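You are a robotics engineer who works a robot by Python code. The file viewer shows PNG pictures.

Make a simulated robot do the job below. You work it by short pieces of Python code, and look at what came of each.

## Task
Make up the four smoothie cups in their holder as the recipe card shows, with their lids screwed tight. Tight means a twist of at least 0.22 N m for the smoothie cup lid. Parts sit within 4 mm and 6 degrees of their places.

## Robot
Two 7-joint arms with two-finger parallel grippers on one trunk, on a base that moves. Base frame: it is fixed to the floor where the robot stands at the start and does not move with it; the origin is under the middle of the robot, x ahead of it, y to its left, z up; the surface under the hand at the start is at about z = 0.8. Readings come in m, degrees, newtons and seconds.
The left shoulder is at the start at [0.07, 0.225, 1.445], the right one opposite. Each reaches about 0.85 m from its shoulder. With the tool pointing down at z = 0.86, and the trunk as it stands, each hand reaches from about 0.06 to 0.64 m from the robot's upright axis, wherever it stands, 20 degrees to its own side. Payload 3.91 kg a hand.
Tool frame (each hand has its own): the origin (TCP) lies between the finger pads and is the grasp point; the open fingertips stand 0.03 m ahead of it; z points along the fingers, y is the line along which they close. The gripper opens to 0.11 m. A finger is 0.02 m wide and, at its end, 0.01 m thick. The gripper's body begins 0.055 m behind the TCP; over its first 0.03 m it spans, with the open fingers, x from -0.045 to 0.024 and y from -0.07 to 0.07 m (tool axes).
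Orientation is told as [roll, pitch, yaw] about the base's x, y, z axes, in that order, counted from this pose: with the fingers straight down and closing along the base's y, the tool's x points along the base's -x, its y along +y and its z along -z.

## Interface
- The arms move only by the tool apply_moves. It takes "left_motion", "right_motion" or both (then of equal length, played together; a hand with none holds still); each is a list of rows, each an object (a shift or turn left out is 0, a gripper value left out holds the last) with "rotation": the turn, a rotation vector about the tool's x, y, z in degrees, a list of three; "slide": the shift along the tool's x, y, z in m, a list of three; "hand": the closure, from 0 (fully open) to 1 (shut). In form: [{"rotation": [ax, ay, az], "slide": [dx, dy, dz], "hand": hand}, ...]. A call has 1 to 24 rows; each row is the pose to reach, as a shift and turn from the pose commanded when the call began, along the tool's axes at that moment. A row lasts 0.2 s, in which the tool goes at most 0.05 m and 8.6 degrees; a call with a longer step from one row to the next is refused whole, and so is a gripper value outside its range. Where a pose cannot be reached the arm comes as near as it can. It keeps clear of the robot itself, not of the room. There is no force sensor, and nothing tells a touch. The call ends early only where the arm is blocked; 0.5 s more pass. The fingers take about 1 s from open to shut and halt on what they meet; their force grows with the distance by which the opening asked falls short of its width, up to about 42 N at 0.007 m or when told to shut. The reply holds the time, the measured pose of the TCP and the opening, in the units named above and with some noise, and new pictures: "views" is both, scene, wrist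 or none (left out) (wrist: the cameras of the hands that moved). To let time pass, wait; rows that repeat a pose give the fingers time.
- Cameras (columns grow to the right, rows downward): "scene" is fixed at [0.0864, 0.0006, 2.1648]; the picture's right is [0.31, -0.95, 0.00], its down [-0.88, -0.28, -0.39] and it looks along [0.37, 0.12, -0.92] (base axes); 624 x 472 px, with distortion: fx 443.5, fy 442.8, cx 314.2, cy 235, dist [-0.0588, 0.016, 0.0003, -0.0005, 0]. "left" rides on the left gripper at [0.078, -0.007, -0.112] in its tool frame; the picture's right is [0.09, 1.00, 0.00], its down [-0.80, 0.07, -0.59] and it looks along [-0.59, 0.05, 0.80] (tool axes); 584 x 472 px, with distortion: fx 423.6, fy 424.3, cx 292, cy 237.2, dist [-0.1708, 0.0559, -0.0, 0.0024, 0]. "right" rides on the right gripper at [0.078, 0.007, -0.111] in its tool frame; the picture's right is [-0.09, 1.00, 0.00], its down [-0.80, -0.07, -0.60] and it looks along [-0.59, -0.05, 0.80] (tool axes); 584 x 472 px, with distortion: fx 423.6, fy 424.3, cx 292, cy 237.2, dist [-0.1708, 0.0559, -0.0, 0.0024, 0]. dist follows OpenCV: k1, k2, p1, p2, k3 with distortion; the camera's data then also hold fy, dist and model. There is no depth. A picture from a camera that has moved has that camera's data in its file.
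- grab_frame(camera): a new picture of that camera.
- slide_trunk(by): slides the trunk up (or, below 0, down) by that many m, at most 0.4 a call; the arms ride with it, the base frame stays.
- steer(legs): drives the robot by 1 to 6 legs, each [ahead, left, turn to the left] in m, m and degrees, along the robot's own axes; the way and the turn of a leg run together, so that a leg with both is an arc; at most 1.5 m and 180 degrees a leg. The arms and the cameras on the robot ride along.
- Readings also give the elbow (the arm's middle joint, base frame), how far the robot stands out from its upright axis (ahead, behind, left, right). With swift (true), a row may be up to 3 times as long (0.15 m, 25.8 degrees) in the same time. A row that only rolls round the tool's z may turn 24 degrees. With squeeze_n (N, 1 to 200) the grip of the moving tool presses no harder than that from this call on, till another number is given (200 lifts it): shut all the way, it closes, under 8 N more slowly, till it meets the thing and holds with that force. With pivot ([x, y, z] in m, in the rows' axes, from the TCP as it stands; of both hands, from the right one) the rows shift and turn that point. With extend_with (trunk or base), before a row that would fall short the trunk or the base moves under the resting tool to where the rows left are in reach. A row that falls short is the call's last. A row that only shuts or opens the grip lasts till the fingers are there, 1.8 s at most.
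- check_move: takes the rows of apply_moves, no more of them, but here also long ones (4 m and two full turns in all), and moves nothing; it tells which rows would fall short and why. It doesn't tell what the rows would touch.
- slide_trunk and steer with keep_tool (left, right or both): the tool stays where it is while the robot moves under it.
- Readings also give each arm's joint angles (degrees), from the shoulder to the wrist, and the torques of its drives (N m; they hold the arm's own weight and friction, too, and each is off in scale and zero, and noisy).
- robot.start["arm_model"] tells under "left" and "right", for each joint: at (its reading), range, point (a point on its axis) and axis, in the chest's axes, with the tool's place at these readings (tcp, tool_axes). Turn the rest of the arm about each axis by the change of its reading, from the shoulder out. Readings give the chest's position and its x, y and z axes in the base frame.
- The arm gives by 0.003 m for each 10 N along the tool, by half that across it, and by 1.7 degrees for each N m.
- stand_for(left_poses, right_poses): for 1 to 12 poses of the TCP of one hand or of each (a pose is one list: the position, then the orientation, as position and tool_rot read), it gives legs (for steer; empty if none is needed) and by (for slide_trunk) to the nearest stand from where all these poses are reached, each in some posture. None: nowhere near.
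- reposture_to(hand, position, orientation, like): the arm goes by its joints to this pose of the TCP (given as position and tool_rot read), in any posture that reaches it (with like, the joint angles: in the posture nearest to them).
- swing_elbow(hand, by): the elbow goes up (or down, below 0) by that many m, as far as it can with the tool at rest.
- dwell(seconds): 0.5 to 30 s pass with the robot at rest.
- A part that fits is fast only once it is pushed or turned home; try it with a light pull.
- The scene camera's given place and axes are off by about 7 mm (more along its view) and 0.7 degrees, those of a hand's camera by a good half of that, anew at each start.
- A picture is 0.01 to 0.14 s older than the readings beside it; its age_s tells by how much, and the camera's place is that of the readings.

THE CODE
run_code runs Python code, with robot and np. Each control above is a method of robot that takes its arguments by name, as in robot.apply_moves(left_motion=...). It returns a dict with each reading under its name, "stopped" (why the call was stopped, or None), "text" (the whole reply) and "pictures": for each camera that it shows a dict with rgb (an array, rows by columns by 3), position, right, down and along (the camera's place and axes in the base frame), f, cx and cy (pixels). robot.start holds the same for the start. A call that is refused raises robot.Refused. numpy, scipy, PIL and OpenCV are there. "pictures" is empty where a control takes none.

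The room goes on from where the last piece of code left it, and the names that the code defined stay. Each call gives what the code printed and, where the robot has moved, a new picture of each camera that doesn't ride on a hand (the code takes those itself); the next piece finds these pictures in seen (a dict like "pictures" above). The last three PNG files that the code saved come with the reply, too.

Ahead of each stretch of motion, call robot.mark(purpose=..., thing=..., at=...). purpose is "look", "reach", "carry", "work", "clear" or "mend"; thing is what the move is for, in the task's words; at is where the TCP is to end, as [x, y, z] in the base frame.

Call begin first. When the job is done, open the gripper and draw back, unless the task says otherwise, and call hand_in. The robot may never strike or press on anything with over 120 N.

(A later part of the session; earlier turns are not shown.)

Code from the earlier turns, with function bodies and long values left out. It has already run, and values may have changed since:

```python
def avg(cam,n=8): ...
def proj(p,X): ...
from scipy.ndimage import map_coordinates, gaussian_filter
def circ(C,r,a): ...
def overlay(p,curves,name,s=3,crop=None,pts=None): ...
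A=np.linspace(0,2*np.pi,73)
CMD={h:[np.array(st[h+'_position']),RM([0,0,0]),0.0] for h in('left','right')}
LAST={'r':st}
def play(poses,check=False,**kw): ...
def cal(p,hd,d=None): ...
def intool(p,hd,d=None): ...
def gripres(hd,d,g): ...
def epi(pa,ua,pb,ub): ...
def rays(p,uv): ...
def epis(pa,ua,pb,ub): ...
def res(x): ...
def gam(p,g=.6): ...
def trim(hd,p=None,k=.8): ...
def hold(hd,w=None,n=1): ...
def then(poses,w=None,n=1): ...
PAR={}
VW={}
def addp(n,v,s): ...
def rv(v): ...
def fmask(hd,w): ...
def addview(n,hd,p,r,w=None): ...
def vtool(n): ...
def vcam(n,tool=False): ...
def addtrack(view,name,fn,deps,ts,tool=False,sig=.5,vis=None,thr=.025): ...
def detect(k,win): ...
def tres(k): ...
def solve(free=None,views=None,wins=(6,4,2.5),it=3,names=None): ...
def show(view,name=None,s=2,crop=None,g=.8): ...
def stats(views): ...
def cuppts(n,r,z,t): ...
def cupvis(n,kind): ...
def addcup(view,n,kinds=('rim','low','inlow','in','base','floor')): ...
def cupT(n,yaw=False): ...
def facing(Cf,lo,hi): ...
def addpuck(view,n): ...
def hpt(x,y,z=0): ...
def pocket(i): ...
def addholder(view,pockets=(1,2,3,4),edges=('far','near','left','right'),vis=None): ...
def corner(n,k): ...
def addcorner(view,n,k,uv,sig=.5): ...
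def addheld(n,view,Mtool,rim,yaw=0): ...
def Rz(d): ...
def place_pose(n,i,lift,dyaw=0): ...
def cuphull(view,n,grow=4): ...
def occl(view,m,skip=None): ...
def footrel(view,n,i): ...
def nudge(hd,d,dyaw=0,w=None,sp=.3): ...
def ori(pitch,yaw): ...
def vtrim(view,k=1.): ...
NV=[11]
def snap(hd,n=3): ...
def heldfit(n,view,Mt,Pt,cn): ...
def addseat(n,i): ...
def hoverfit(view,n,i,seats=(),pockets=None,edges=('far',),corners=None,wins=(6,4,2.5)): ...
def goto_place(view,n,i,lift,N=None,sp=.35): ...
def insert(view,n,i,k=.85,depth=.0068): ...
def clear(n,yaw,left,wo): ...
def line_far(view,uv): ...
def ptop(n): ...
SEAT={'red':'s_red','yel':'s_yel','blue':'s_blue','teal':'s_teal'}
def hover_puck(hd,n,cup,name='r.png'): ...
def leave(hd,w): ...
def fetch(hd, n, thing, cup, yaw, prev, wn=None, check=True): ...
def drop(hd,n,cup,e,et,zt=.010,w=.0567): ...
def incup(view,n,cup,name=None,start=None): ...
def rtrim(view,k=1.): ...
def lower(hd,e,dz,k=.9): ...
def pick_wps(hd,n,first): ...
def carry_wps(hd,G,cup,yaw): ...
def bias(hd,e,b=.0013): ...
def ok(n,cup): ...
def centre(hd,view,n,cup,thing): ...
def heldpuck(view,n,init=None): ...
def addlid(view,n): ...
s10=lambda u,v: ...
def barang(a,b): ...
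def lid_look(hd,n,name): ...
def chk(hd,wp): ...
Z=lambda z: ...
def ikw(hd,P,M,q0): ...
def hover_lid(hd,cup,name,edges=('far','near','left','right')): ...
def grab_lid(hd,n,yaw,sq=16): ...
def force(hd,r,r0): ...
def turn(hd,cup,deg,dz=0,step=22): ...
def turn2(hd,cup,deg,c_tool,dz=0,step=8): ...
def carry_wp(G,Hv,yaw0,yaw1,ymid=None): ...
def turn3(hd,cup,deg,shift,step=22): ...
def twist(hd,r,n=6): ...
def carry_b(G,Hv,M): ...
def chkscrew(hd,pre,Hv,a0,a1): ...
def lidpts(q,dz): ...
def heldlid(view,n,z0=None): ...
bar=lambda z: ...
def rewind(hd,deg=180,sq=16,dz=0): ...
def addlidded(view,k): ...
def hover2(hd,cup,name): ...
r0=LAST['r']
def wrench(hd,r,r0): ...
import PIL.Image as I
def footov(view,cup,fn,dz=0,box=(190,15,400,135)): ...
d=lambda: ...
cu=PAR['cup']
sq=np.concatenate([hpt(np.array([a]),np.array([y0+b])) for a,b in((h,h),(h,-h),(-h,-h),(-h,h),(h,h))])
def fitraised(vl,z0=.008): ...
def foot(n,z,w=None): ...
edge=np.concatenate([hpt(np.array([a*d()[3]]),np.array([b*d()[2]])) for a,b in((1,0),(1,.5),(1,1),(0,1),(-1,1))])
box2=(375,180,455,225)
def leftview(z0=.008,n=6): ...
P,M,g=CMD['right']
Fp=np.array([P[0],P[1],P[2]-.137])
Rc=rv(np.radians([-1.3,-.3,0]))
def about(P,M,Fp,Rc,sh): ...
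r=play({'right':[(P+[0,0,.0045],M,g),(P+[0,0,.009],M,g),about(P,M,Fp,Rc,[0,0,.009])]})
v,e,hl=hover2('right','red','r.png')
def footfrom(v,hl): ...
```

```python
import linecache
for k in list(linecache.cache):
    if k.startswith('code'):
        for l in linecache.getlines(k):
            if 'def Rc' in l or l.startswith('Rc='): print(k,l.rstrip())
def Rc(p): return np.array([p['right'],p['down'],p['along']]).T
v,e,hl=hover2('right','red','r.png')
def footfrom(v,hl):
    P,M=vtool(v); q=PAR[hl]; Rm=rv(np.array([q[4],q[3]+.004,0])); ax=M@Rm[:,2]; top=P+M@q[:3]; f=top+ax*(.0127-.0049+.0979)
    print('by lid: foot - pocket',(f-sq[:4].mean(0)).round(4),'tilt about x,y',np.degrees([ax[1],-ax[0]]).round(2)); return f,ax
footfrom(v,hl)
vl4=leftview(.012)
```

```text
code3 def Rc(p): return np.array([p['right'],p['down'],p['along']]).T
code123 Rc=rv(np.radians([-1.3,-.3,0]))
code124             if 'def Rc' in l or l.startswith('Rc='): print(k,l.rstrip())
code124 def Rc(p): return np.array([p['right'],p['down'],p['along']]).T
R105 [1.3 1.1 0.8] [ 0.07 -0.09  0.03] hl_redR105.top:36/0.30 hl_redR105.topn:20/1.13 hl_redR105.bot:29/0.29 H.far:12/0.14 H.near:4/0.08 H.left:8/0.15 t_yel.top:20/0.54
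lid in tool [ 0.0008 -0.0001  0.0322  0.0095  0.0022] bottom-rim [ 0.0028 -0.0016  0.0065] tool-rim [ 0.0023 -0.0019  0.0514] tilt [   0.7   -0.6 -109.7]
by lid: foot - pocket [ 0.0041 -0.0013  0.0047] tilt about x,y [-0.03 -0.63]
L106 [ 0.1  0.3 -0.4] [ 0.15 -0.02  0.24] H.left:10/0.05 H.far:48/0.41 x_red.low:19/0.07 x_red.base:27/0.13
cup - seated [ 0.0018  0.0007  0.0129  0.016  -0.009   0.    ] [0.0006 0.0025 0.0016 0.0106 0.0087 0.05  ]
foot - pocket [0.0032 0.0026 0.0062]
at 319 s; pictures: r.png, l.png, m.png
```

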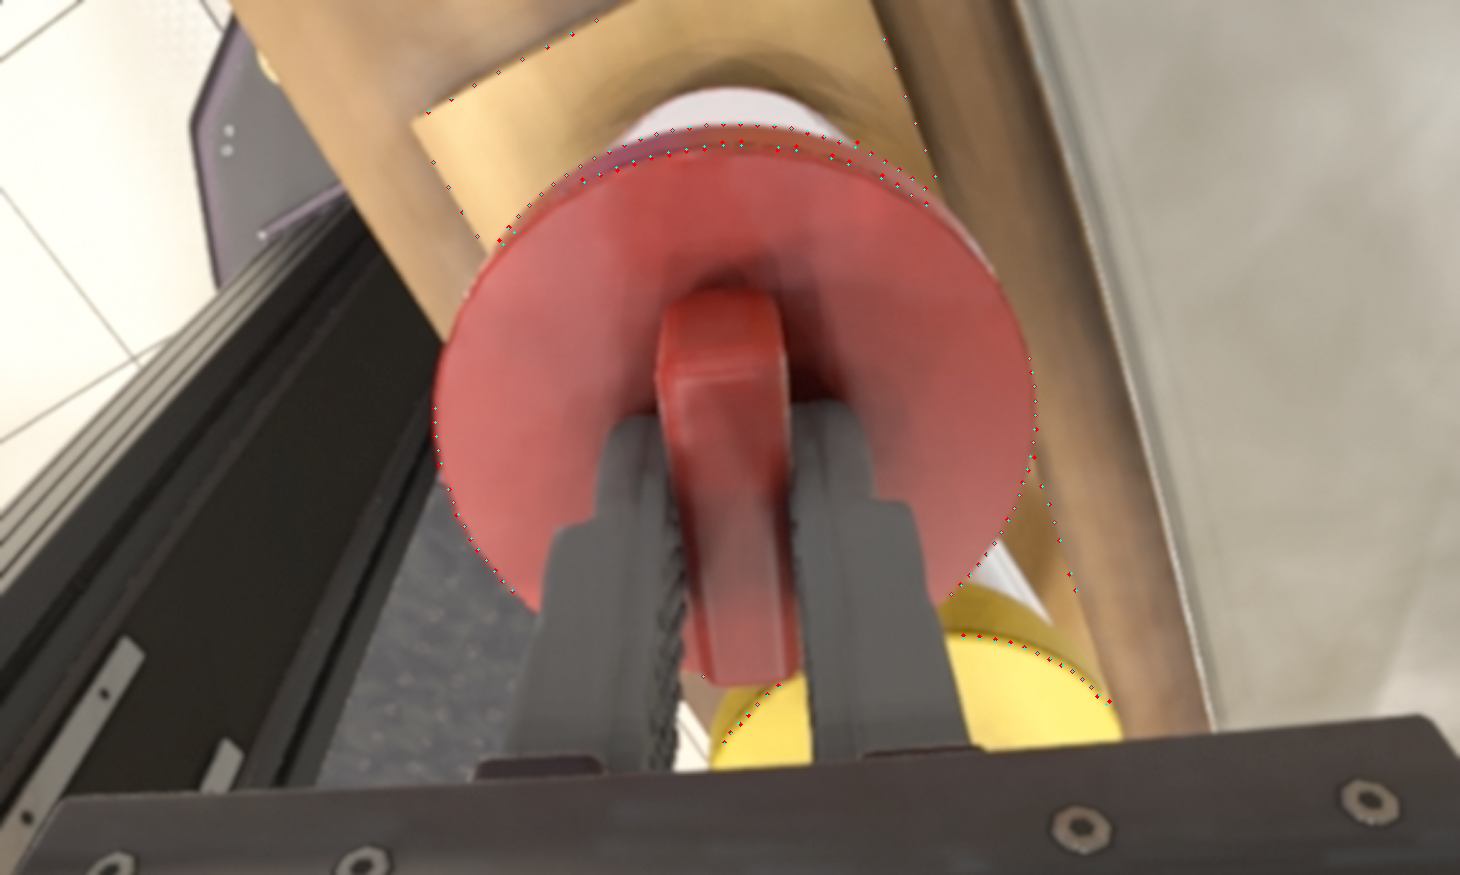

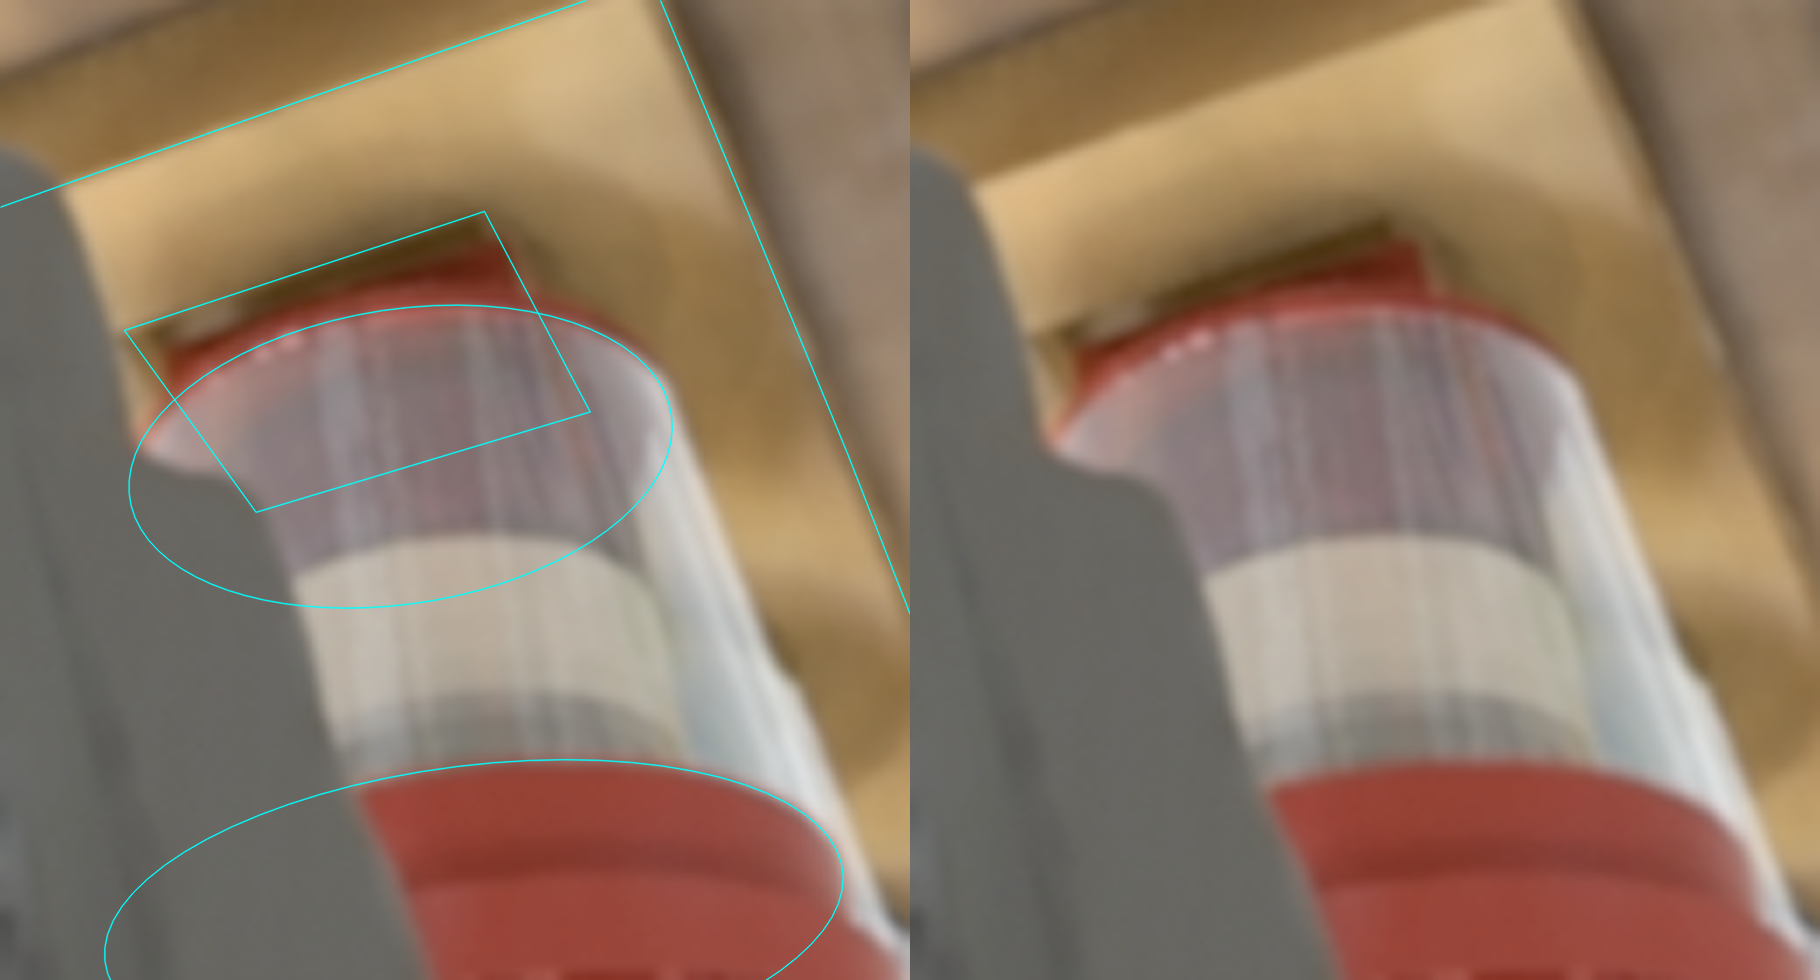

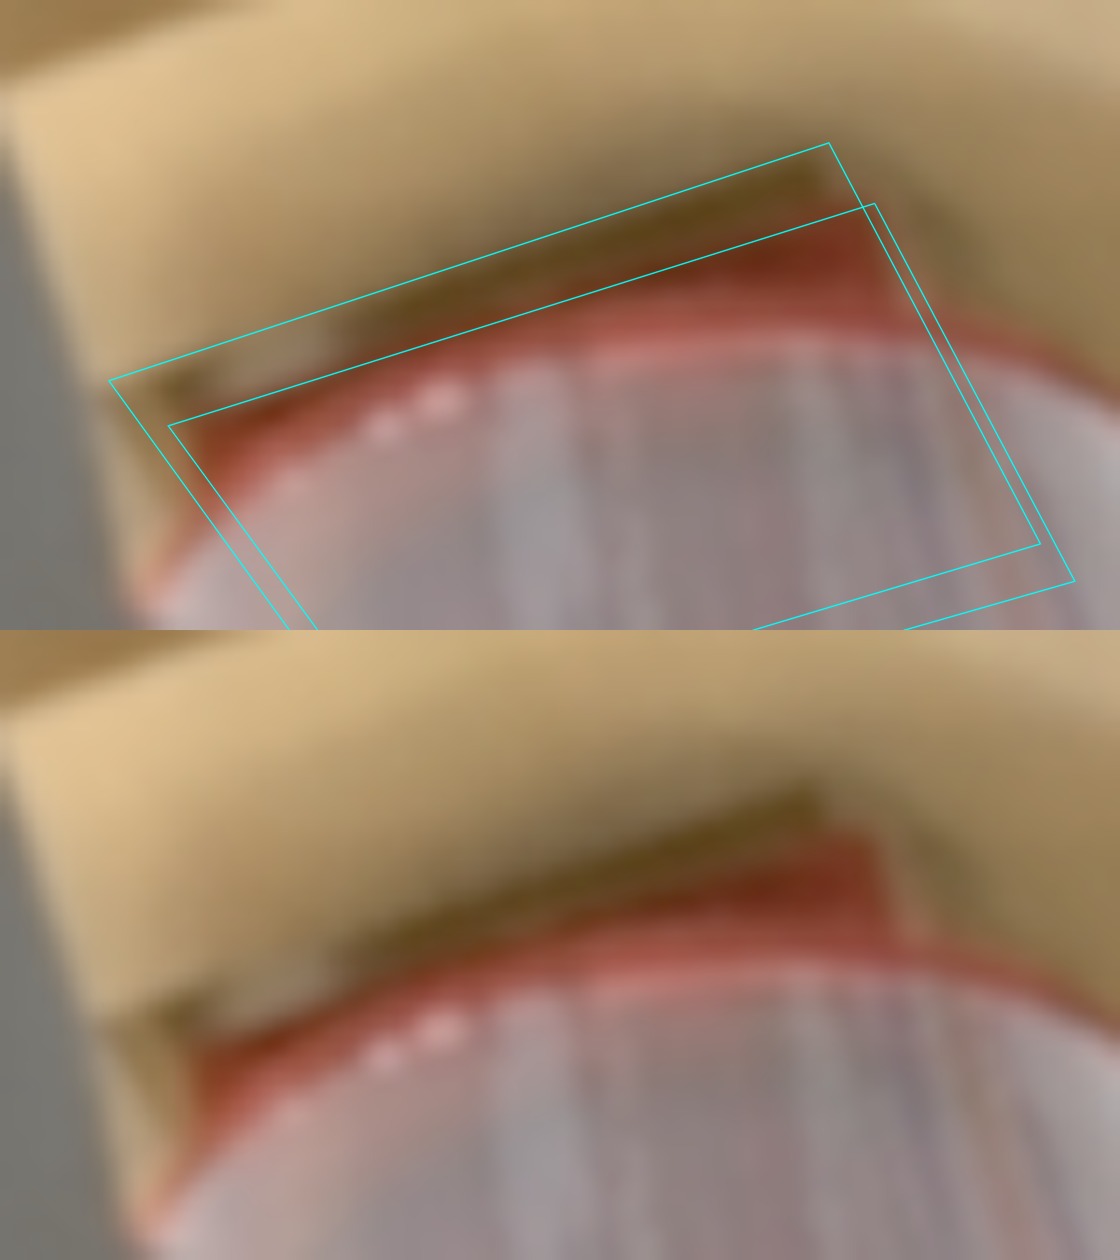

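```python
def edgepts(view,X,win=3,ch=None):
    cam=vcam(view); uv=proj(cam,X); tg=np.gradient(uv,axis=0); n=np.c_[-tg[:,1],tg[:,0]]/np.linalg.norm(tg,axis=1)[:,None]
    s=np.arange(-win,win+.01,.1); Q=uv[:,None]+n[:,None]*s[None,:,None]; img=VW[view]['p']['rgb']/255.
    Im=np.stack([map_coordinates(img[...,c],[Q[...,1],Q[...,0]],order=3,mode='nearest') for c in range(3)],-1)
    f=ch(Im); G=np.abs(np.gradient(gaussian_filter(f,(1,3)),axis=1)); j=G.argmax(1); return uv+n*s[j][:,None],s[j]
def backz(view,uv,z):
    cam=vcam(view); out=[]
    for u in uv:
        X=np.array([.386,.26,z])
        for _ in range(6):
            r_=proj(cam,X[None])[0]-u; J=np.array([(proj(cam,(X+dd)[None])[0]-proj(cam,X[None])[0])/1e-4 for dd in([1e-4,0,0],[0,1e-4,0])]).T; X[:2]-=np.linalg.solve(J,r_)
        out.append(X.copy())
    return np.array(out)
red=lambda Im:(Im[...,0]-Im[...,1])/(Im[...,0]+Im[...,1]+.02); lum=lambda Im:Im.sum(-1)
pc=sq[:4].mean(0); tt=np.linspace(.03,.97,40)[:,None]
F=foot('x_red',0); Xe=F[0]*(1-tt)+F[3]*tt; uv,s_=edgepts(vl4,Xe,2.5,red); print(s_.round(1))
for hh in(.003,.004,.005):
    B=backz(vl4,uv,.8206+hh); k=np.polyfit(B[:,0]-pc[0],B[:,1]-pc[1],1); print('h',hh,'foot edge y',k[1].round(4),'yaw',np.degrees(k[0]).round(2))
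Xp=sq[0]*(1-tt)+sq[3]*tt; uv,s_=edgepts(vl4,Xp,2,lum); print(s_.round(1)); B=backz(vl4,uv[:22],.8206); k=np.polyfit(B[:,0]-pc[0],B[:,1]-pc[1],1); print('pocket edge y',k[1].round(4),'yaw',np.degrees(k[0]).round(2))
# base arc in the right camera, against seated cups
def arcfit(view,c0,z,name=''):
    P,M=vtool(view); a0=np.arctan2(M[1,0],M[0,0]); an=a0+np.linspace(-.55,.55,25); X=circ((c0[0],c0[1],z),.033,an)
    uv,s_=edgepts(view,X,5,lambda Im:Im[...,2]); B=backz(view,uv,z); rr=np.linalg.norm(B[:,:2]-c0[:2],axis=1)
    Aa=np.c_[np.ones(25),np.sin(an-a0)]; k=np.linalg.lstsq(Aa,rr,rcond=None)[0]; print(view,name,'dir',np.degrees(a0).round(0),'radial',k[0].round(4),'lateral',k[1].round(4),'rms',(rr-Aa@k).std().round(4))
pcs={k:hpt(np.array([0.]),np.array([(1.5-i)*PAR['hdim'][0]]))[0] for i,k in enumerate(SEAT)}
for w_ in('R79','R80','R81'): arcfit(w_,pcs['yel'],.8263)
for w_ in('L86','L87','L88','L89'): arcfit(w_,pcs['blue'],.8263)
for w_,dz in(('R96',.0055),('R97',.0055),('R100',.006),('R102',.005),(v,.0096)): arcfit(w_,pcs['red'],.8263+dz)
```

```text
[ 0.5  0.5  0.4 -0.1 -0.2 -0.1  0.   0.2  0.2  0.2  0.3  0.4  0.5  0.7  0.8  0.9  0.8  0.7  0.6  0.6  0.7  0.7  0.8  0.9  0.9  0.8  0.7  0.7  0.6
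  0.4  0.1 -0.1 -0.2 -0.4 -0.5 -0.5 -0.4 -0.3 -0.3 -0.3]
h 0.003 foot edge y 0.0213 yaw 0.06
h 0.004 foot edge y 0.0226 yaw 0.06
h 0.005 foot edge y 0.0239 yaw 0.06
[ 0.2  0.   0.   0.   0.  -0.1 -0.1 -0.2 -0.2 -0.2 -0.3 -0.3 -0.2 -0.1 -0.1 -0.2 -0.1 -0.1 -0.2 -0.3 -0.3 -0.3 -0.3 -0.3 -0.3 -0.3 -0.3 -0.3  1.2
  1.3  1.3  1.2  0.2  0.1  0.  -0.2 -0.3 -0.3 -0.3 -0.2]
pocket edge y 0.0234 yaw 1.01
R79  dir -100.0 radial 0.0337 lateral -0.0002 rms 0.0006
R80  dir -45.0 radial 0.0338 lateral 0.0001 rms 0.0001
R81  dir -80.0 radial 0.033 lateral 0.0003 rms 0.0001
L86  dir 102.0 radial 0.0322 lateral 0.0012 rms 0.0001
L87  dir -98.0 radial 0.0349 lateral -0.0005 rms 0.0001
L88  dir -43.0 radial 0.0336 lateral 0.0005 rms 0.0005
L89  dir -75.0 radial 0.0333 lateral 0.0003 rms 0.0001
R96  dir 71.0 radial 0.035 lateral -0.0004 rms 0.0009
R97  dir 71.0 radial 0.0352 lateral -0.0007 rms 0.0008
R100  dir 70.0 radial 0.0348 lateral -0.0024 rms 0.0012
R102  dir 70.0 radial 0.0349 lateral -0.0017 rms 0.0011
R105  dir 70.0 radial 0.0338 lateral -0.0005 rms 0.0015
at 319 s; pictures: none, as the robot has not moved
```

```python
P,M,g=CMD['right']; Fp=P-[0,0,.137]; Rq=rv(np.radians([0,.4,0]))
r=play({'right':[about(P,M,Fp,Rq,[-.0034,.0004,0]),about(P,M,Fp,Rq,[-.0034,.0004,-.003])]})
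print(wrench('right',r,r0))
def measure(z0):
    v,e,hl=hover2('right','red',None); f,ax=footfrom(v,hl); vl=leftview(z0)
    hh=f[2]-.8206-.001; P,M=vtool(v); a0=np.arctan2(M[1,0],M[0,0]); an=a0+np.linspace(-.33,.33,25); X=circ((f[0],f[1],.8323+hh),.0335,an)
    uv,s_=edgepts(v,X,4,lambda Im:Im[...,2]); B=backz(v,uv,.8323+hh); c=f[:2].copy()
    for _ in range(5):
        D=B[:,:2]-c; rr=np.linalg.norm(D,axis=1); c+=np.linalg.lstsq(D/rr[:,None],rr-.0335,rcond=None)[0]
    print('h',round(hh,4),'by arc: base - pocket',(c-pc[:2]).round(4),'rms',(rr-.0335).std().round(4))
    F=foot('x_red',0); uv,s_=edgepts(vl,F[0]*(1-tt)+F[3]*tt,2.5,red); B=backz(vl,uv,.8206+max(hh,0)); k=np.polyfit(B[:,0]-pc[0],B[:,1]-pc[1],1); print('foot edge y',k[1].round(4),'yaw',np.degrees(k[0]).round(2))
    return v,vl
v,vl=measure(.010)
```

```text
t 319.3 stopped None
  right [0.3829, 0.2383, 0.9583] [0.3, -1.2, -109.8] w 0.0153 err [-4.1 -2.5 -2. ] q [69.6, -11.6, -119.7, 93.8, -66.8, -21.3, -53.6] tq [11.58, -2.62, 9.45, 2.89, 0.13, -0.27, -0.11]
  ! right joints allow a turn about the tool's z of: [230.0, -80.0]
(array([ 1. ,  0.1, -7.2]), array([ 0.1 ,  0.4 , -0.32]))
R107 [1.8 1.  1.7] [ 0.08 -0.09  0.08] hl_redR107.top:38/0.34 hl_redR107.topn:22/1.05 hl_redR107.bot:29/0.25 H.far:16/0.25 H.near:3/0.15 H.left:8/0.23 t_yel.top:18/0.50
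lid in tool [ 0.0008 -0.0001  0.0322  0.0088  0.0024] bottom-rim [-0.0009 -0.001   0.0031] tool-rim [-0.0009 -0.0011  0.048 ] tilt [   0.2   -1.  -109.8]
by lid: foot - pocket [-0.0007 -0.0011  0.0013] tilt about x,y [-0.31  0.05]
L108 [ 0.1  0.4 -0.5] [ 0.18 -0.03  0.19] H.left:10/0.11 H.far:47/0.42 x_red.low:18/0.09 x_red.base:26/0.14
cup - seated [-0.0018  0.001   0.0092  0.0097 -0.0011  0.    ] [0.0007 0.0025 0.0017 0.0107 0.0088 0.05  ]
foot - pocket [-0.0012  0.0023  0.0025]
h 0.0003 by arc: base - pocket [-0.0003  0.0004] rms 0.0
foot edge y 0.0228 yaw -0.33
at 319 s; pictures: scene, l.png, m.png
```

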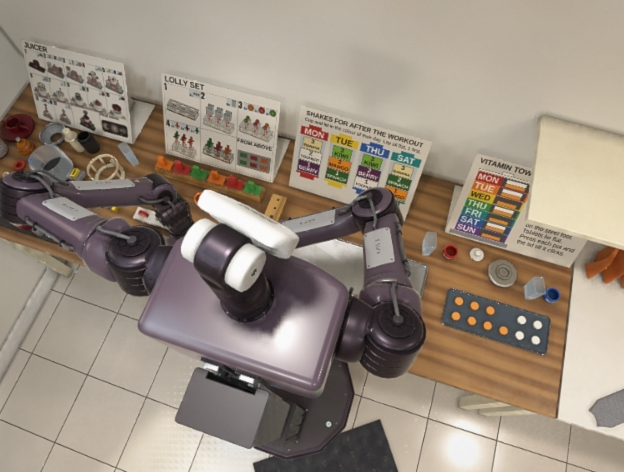

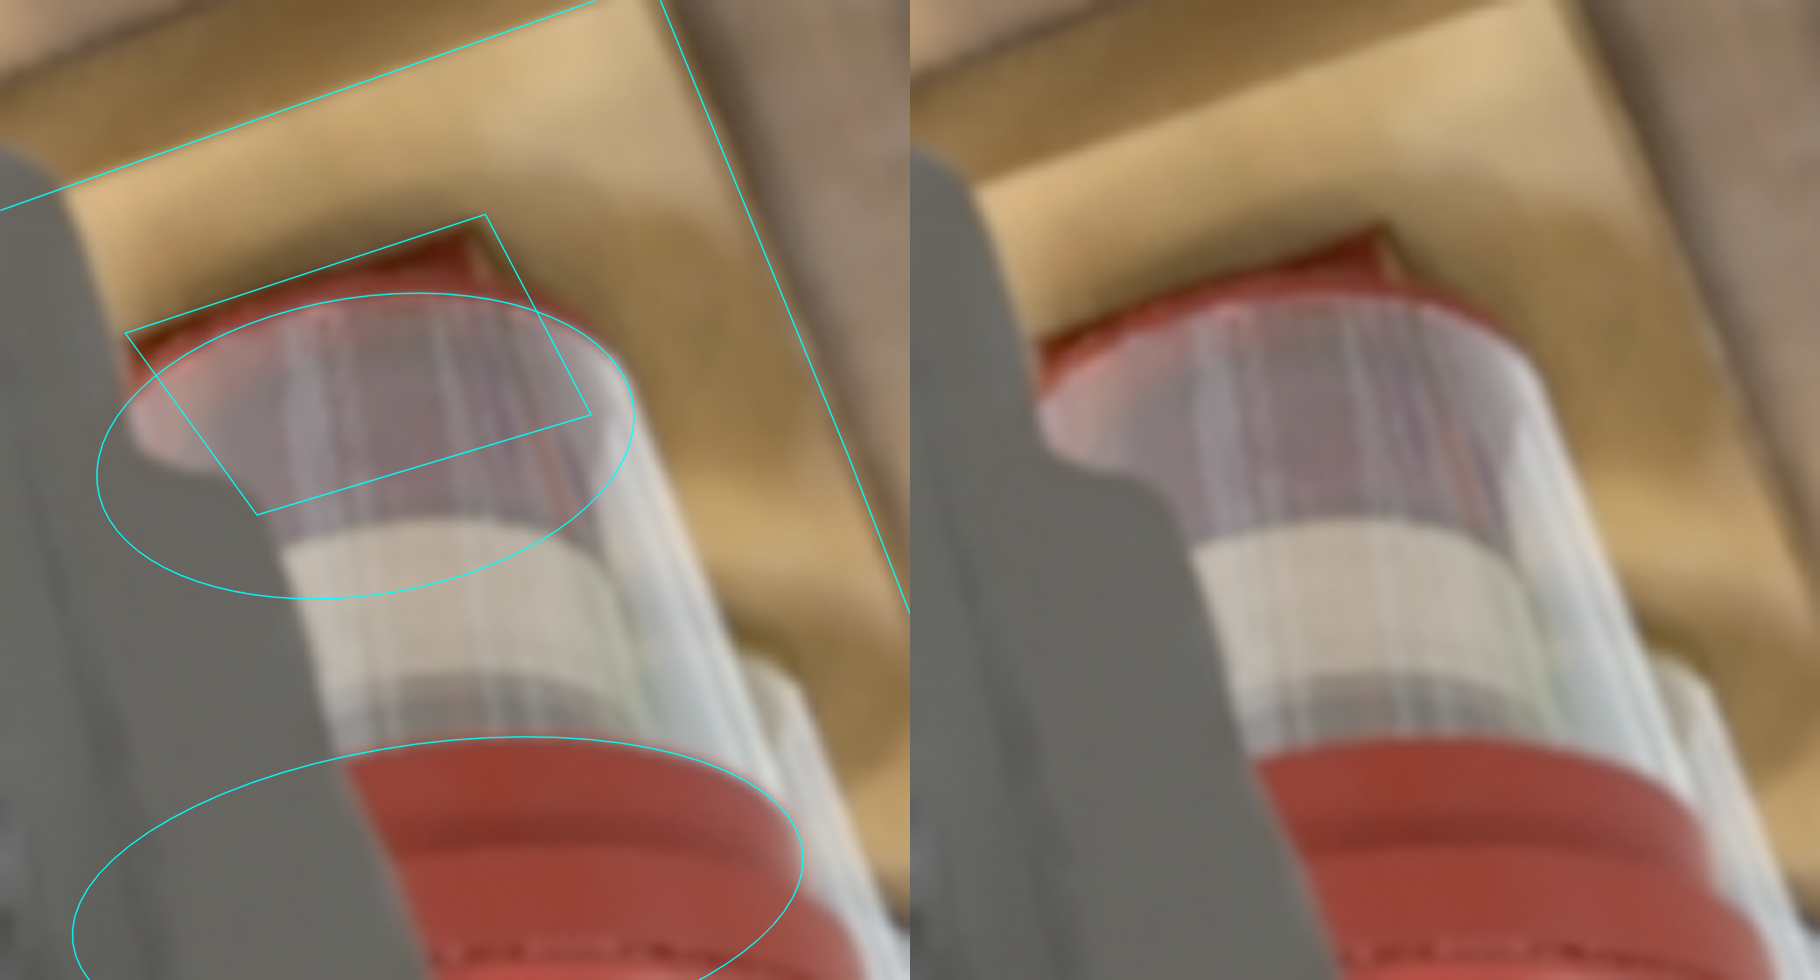

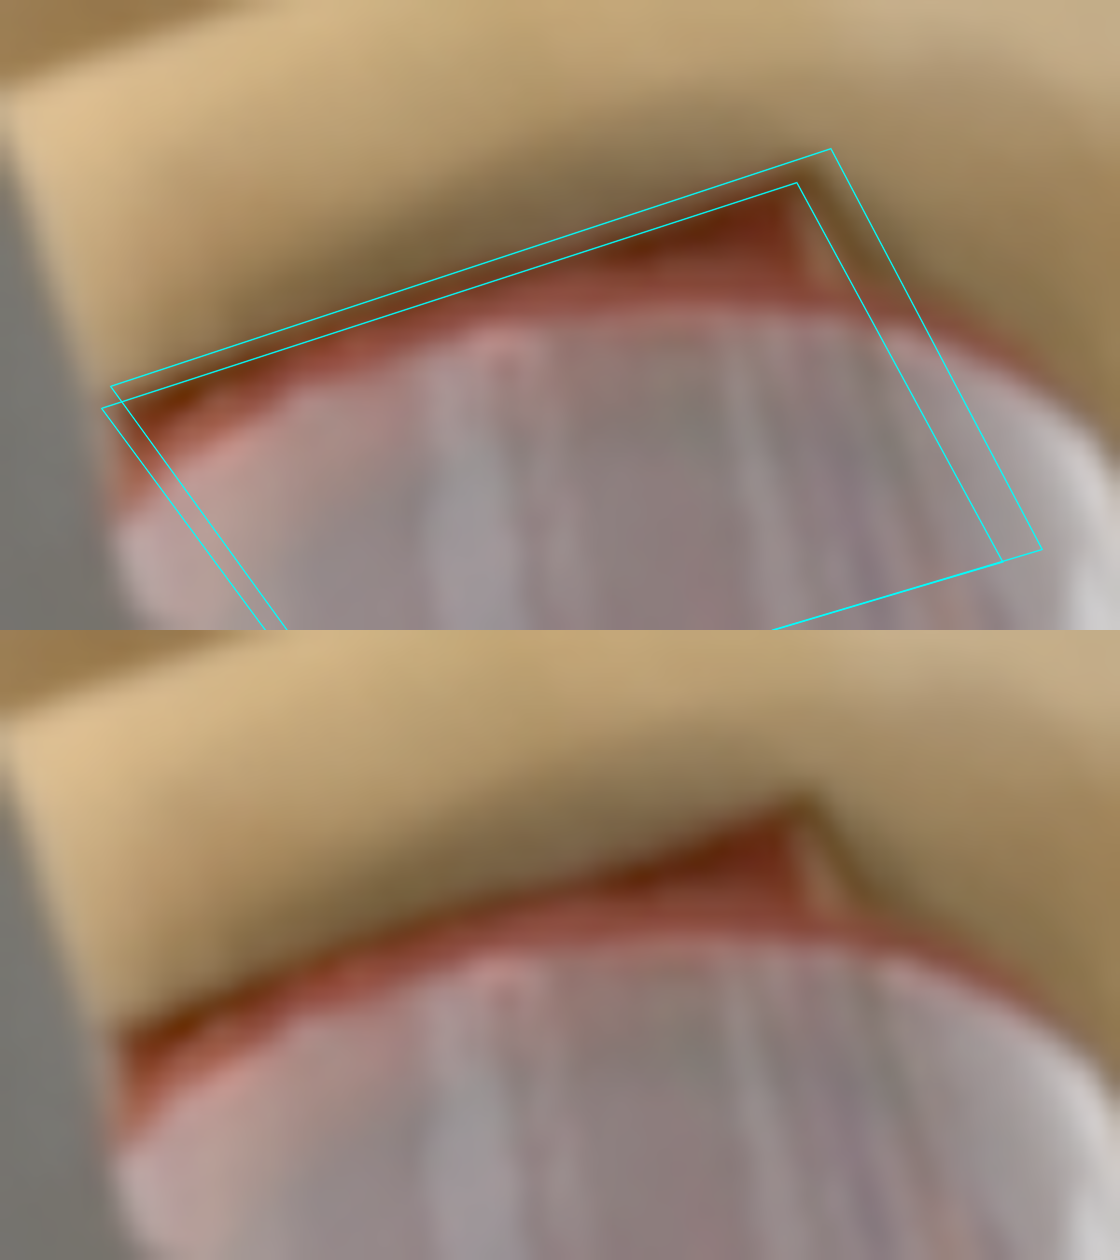

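```python
P,M,g=CMD['right']; z0=LAST['r']['right_position'][2]
r=play({'right':[(P+[.0006,0,-z],M,g) for z in(.0015,.0035,.0055)]})
print(wrench('right',r,r0), 'went down',z0-r['right_position'][2])
v,vl=measure(.005)
```

```text
t 320.2 stopped None
  right [0.3852, 0.2385, 0.9531] [0.2, -1.1, -109.8] w 0.0153 err [-2.4 -2.3 -1.7] q [69.2, -11.5, -120.2, 93.0, -66.1, -21.3, -54.5] tq [11.78, -2.25, 9.08, 2.37, 0.03, -0.33, -0.06]
  ! right joints allow a turn about the tool's z of: [240.0, -80.0]
(array([ 0.3,  0.3, -6. ]), array([ 0.15,  0.26, -0.19])) went down 0.0052000000000000934
R109 [0.6 0.9 1.6] [ 0.07 -0.06  0.06] hl_redR109.top:39/0.34 hl_redR109.topn:19/0.89 hl_redR109.bot:29/0.20 H.far:18/0.27 H.near:3/0.08 H.left:8/0.16 t_yel.top:15/0.38
lid in tool [ 0.0008 -0.0001  0.0321  0.0146  0.0022] bottom-rim [ 0.0003 -0.0013 -0.0015] tool-rim [ 0.0003 -0.0014  0.0433] tilt [   0.2   -1.  -109.7]
by lid: foot - pocket [ 0.0006 -0.0008 -0.0033] tilt about x,y [ 0.04 -0.06]
L110 [ 0.1  0.3 -0.4] [0.16 0.   0.28] H.left:10/0.06 H.far:48/0.37 x_red.low:19/0.11 x_red.base:27/0.09
cup - seated [-0.0004  0.0007  0.0046  0.0107 -0.001   0.    ] [0.0007 0.0025 0.0017 0.0104 0.0087 0.05  ]
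foot - pocket [ 0.0001  0.0022 -0.0021]
h -0.0043 by arc: base - pocket [0.0009 0.0002] rms 0.0
foot edge y 0.026 yaw -1.49
at 320 s; pictures: scene, l.png, m.png
```

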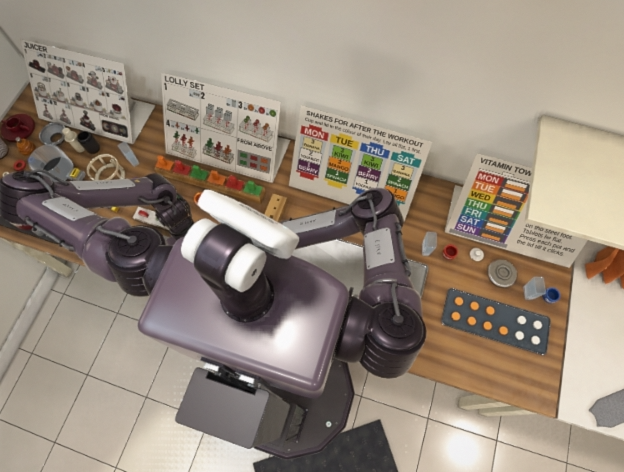

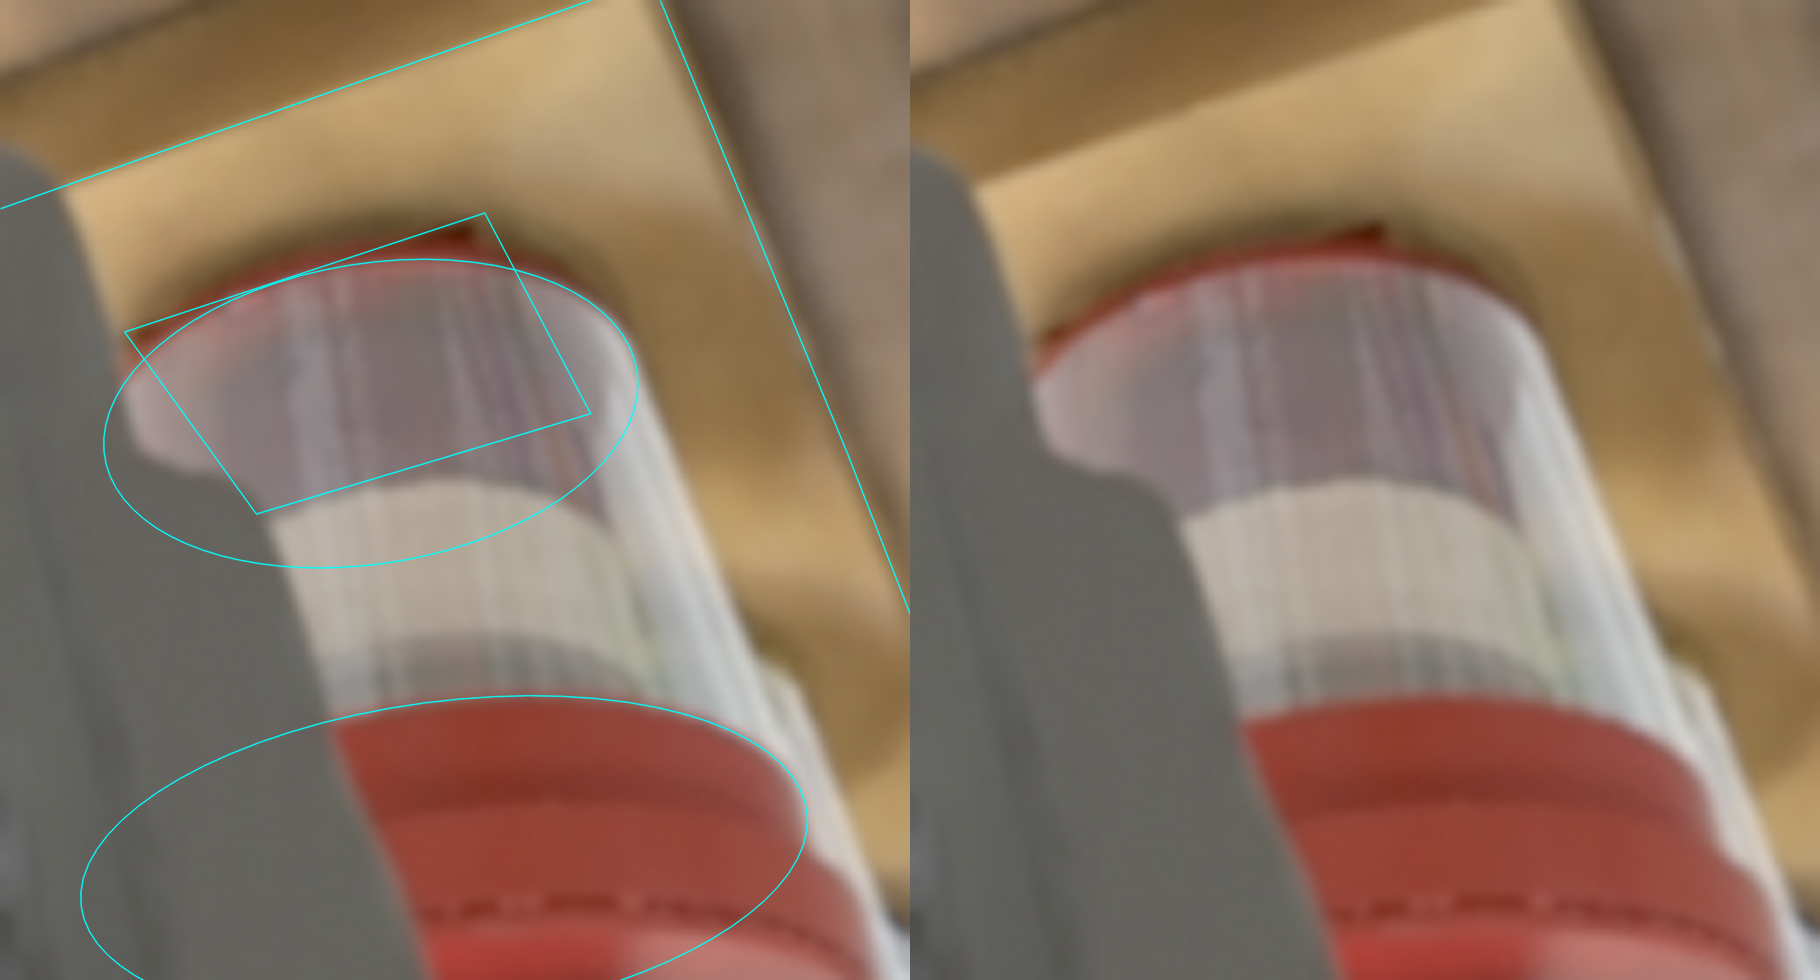

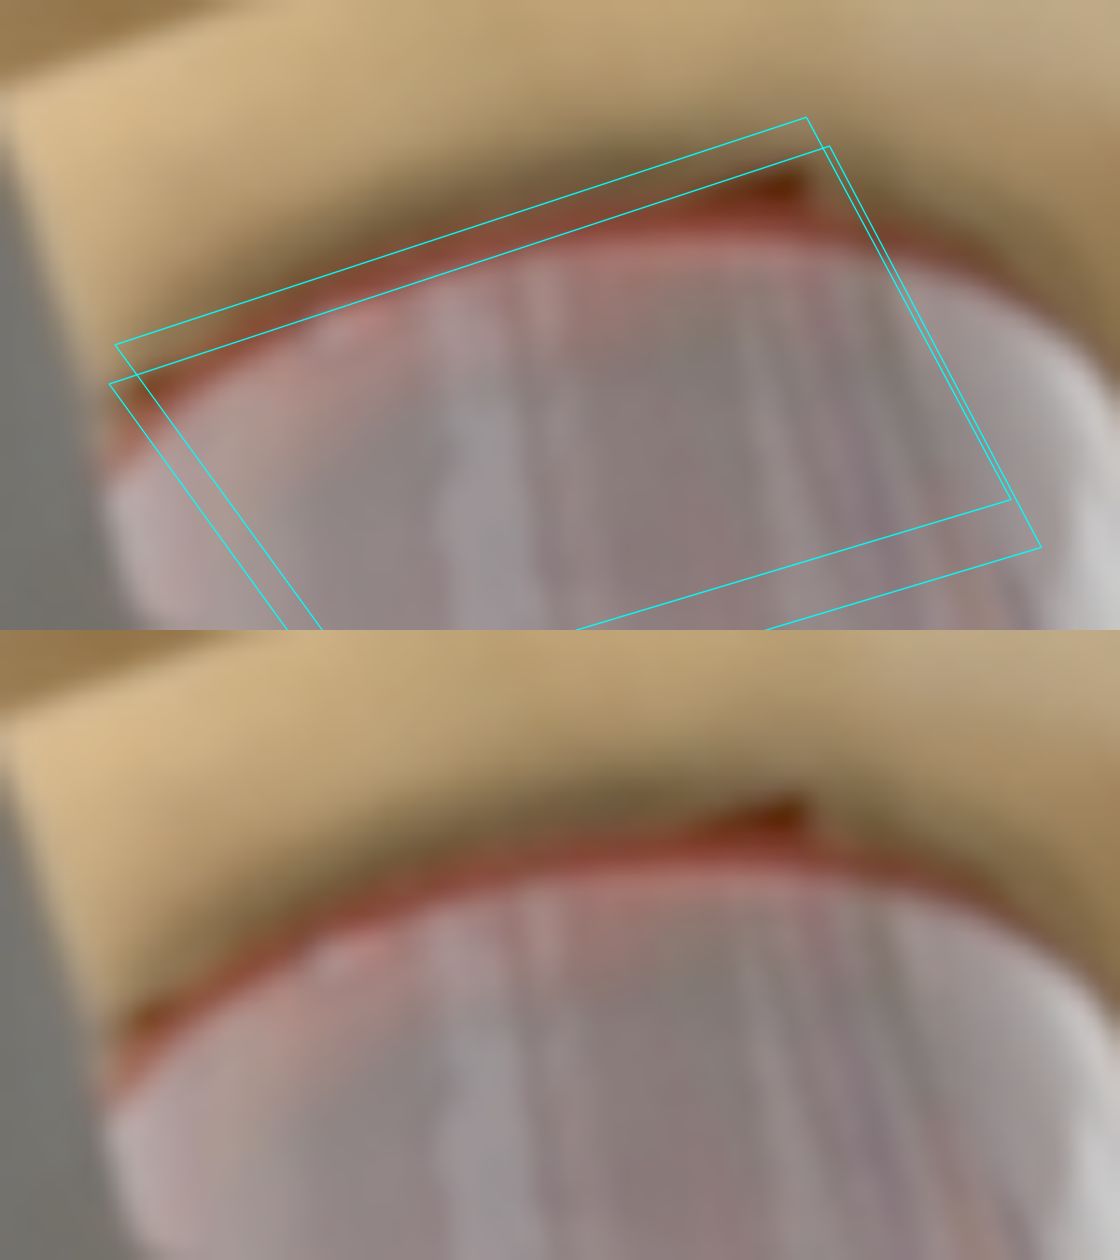

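```python
P,M,g=CMD['right']; z0=LAST['r']['right_position'][2]
r=play({'right':[(P+[0,0,-.003],M,g),(P+[0,0,-.0055],M,g),(P+[0,.0005,-.0062],ori(0,250),g)]})
print(wrench('right',r,r0), 'went down',z0-r['right_position'][2])
v,vl=measure(.002); show(v,'r.png',2.5,(0,0,584,350))
```

```text
t 321.1 stopped None
  right [0.3841, 0.2388, 0.9523] [0.0, -0.1, -109.8] w 0.0153 err [-3.5 -2.5  3.7] q [69.0, -11.0, -120.6, 93.2, -64.8, -22.2, -55.1] tq [10.45, -1.44, 6.74, 1.04, 0.45, -0.49, -0.12]
  ! right joints allow a turn about the tool's z of: [240.0, -80.0]
(array([-0.2, -1.2,  5.3]), array([ 0.13,  0.29, -0.34])) went down 0.0007999999999999119
R111 [1.3 1.1 1.5] [ 0.06 -0.12  0.06] hl_redR111.top:45/0.42 hl_redR111.topn:22/1.00 hl_redR111.bot:29/0.23 H.far:17/0.34 H.near:3/0.12 H.left:9/0.24 t_yel.top:10/0.46
lid in tool [ 0.0006 -0.      0.0319 -0.0182  0.0009] bottom-rim [ 0.0003 -0.0006 -0.0037] tool-rim [ 0.0001 -0.0009  0.0409] tilt [   0.1    0.  -109.8]
by lid: foot - pocket [ 0.0001 -0.0014 -0.0055] tilt about x,y [-0.75  0.23]
L112 [ 0.3  0.3 -0.3] [ 0.12 -0.04  0.18] H.left:10/0.04 H.far:49/0.39 x_red.low:19/0.13 x_red.base:27/0.11
cup - seated [-0.0003 -0.      0.0013  0.0038  0.0006  0.    ] [0.0007 0.0025 0.0017 0.0104 0.0087 0.05  ]
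foot - pocket [ 0.0001  0.0008 -0.0054]
h -0.0065 by arc: base - pocket [0.001  0.0001] rms 0.0001
foot edge y 0.028 yaw -0.28
at 321 s; pictures: scene, l.png, m.png, r.png
```

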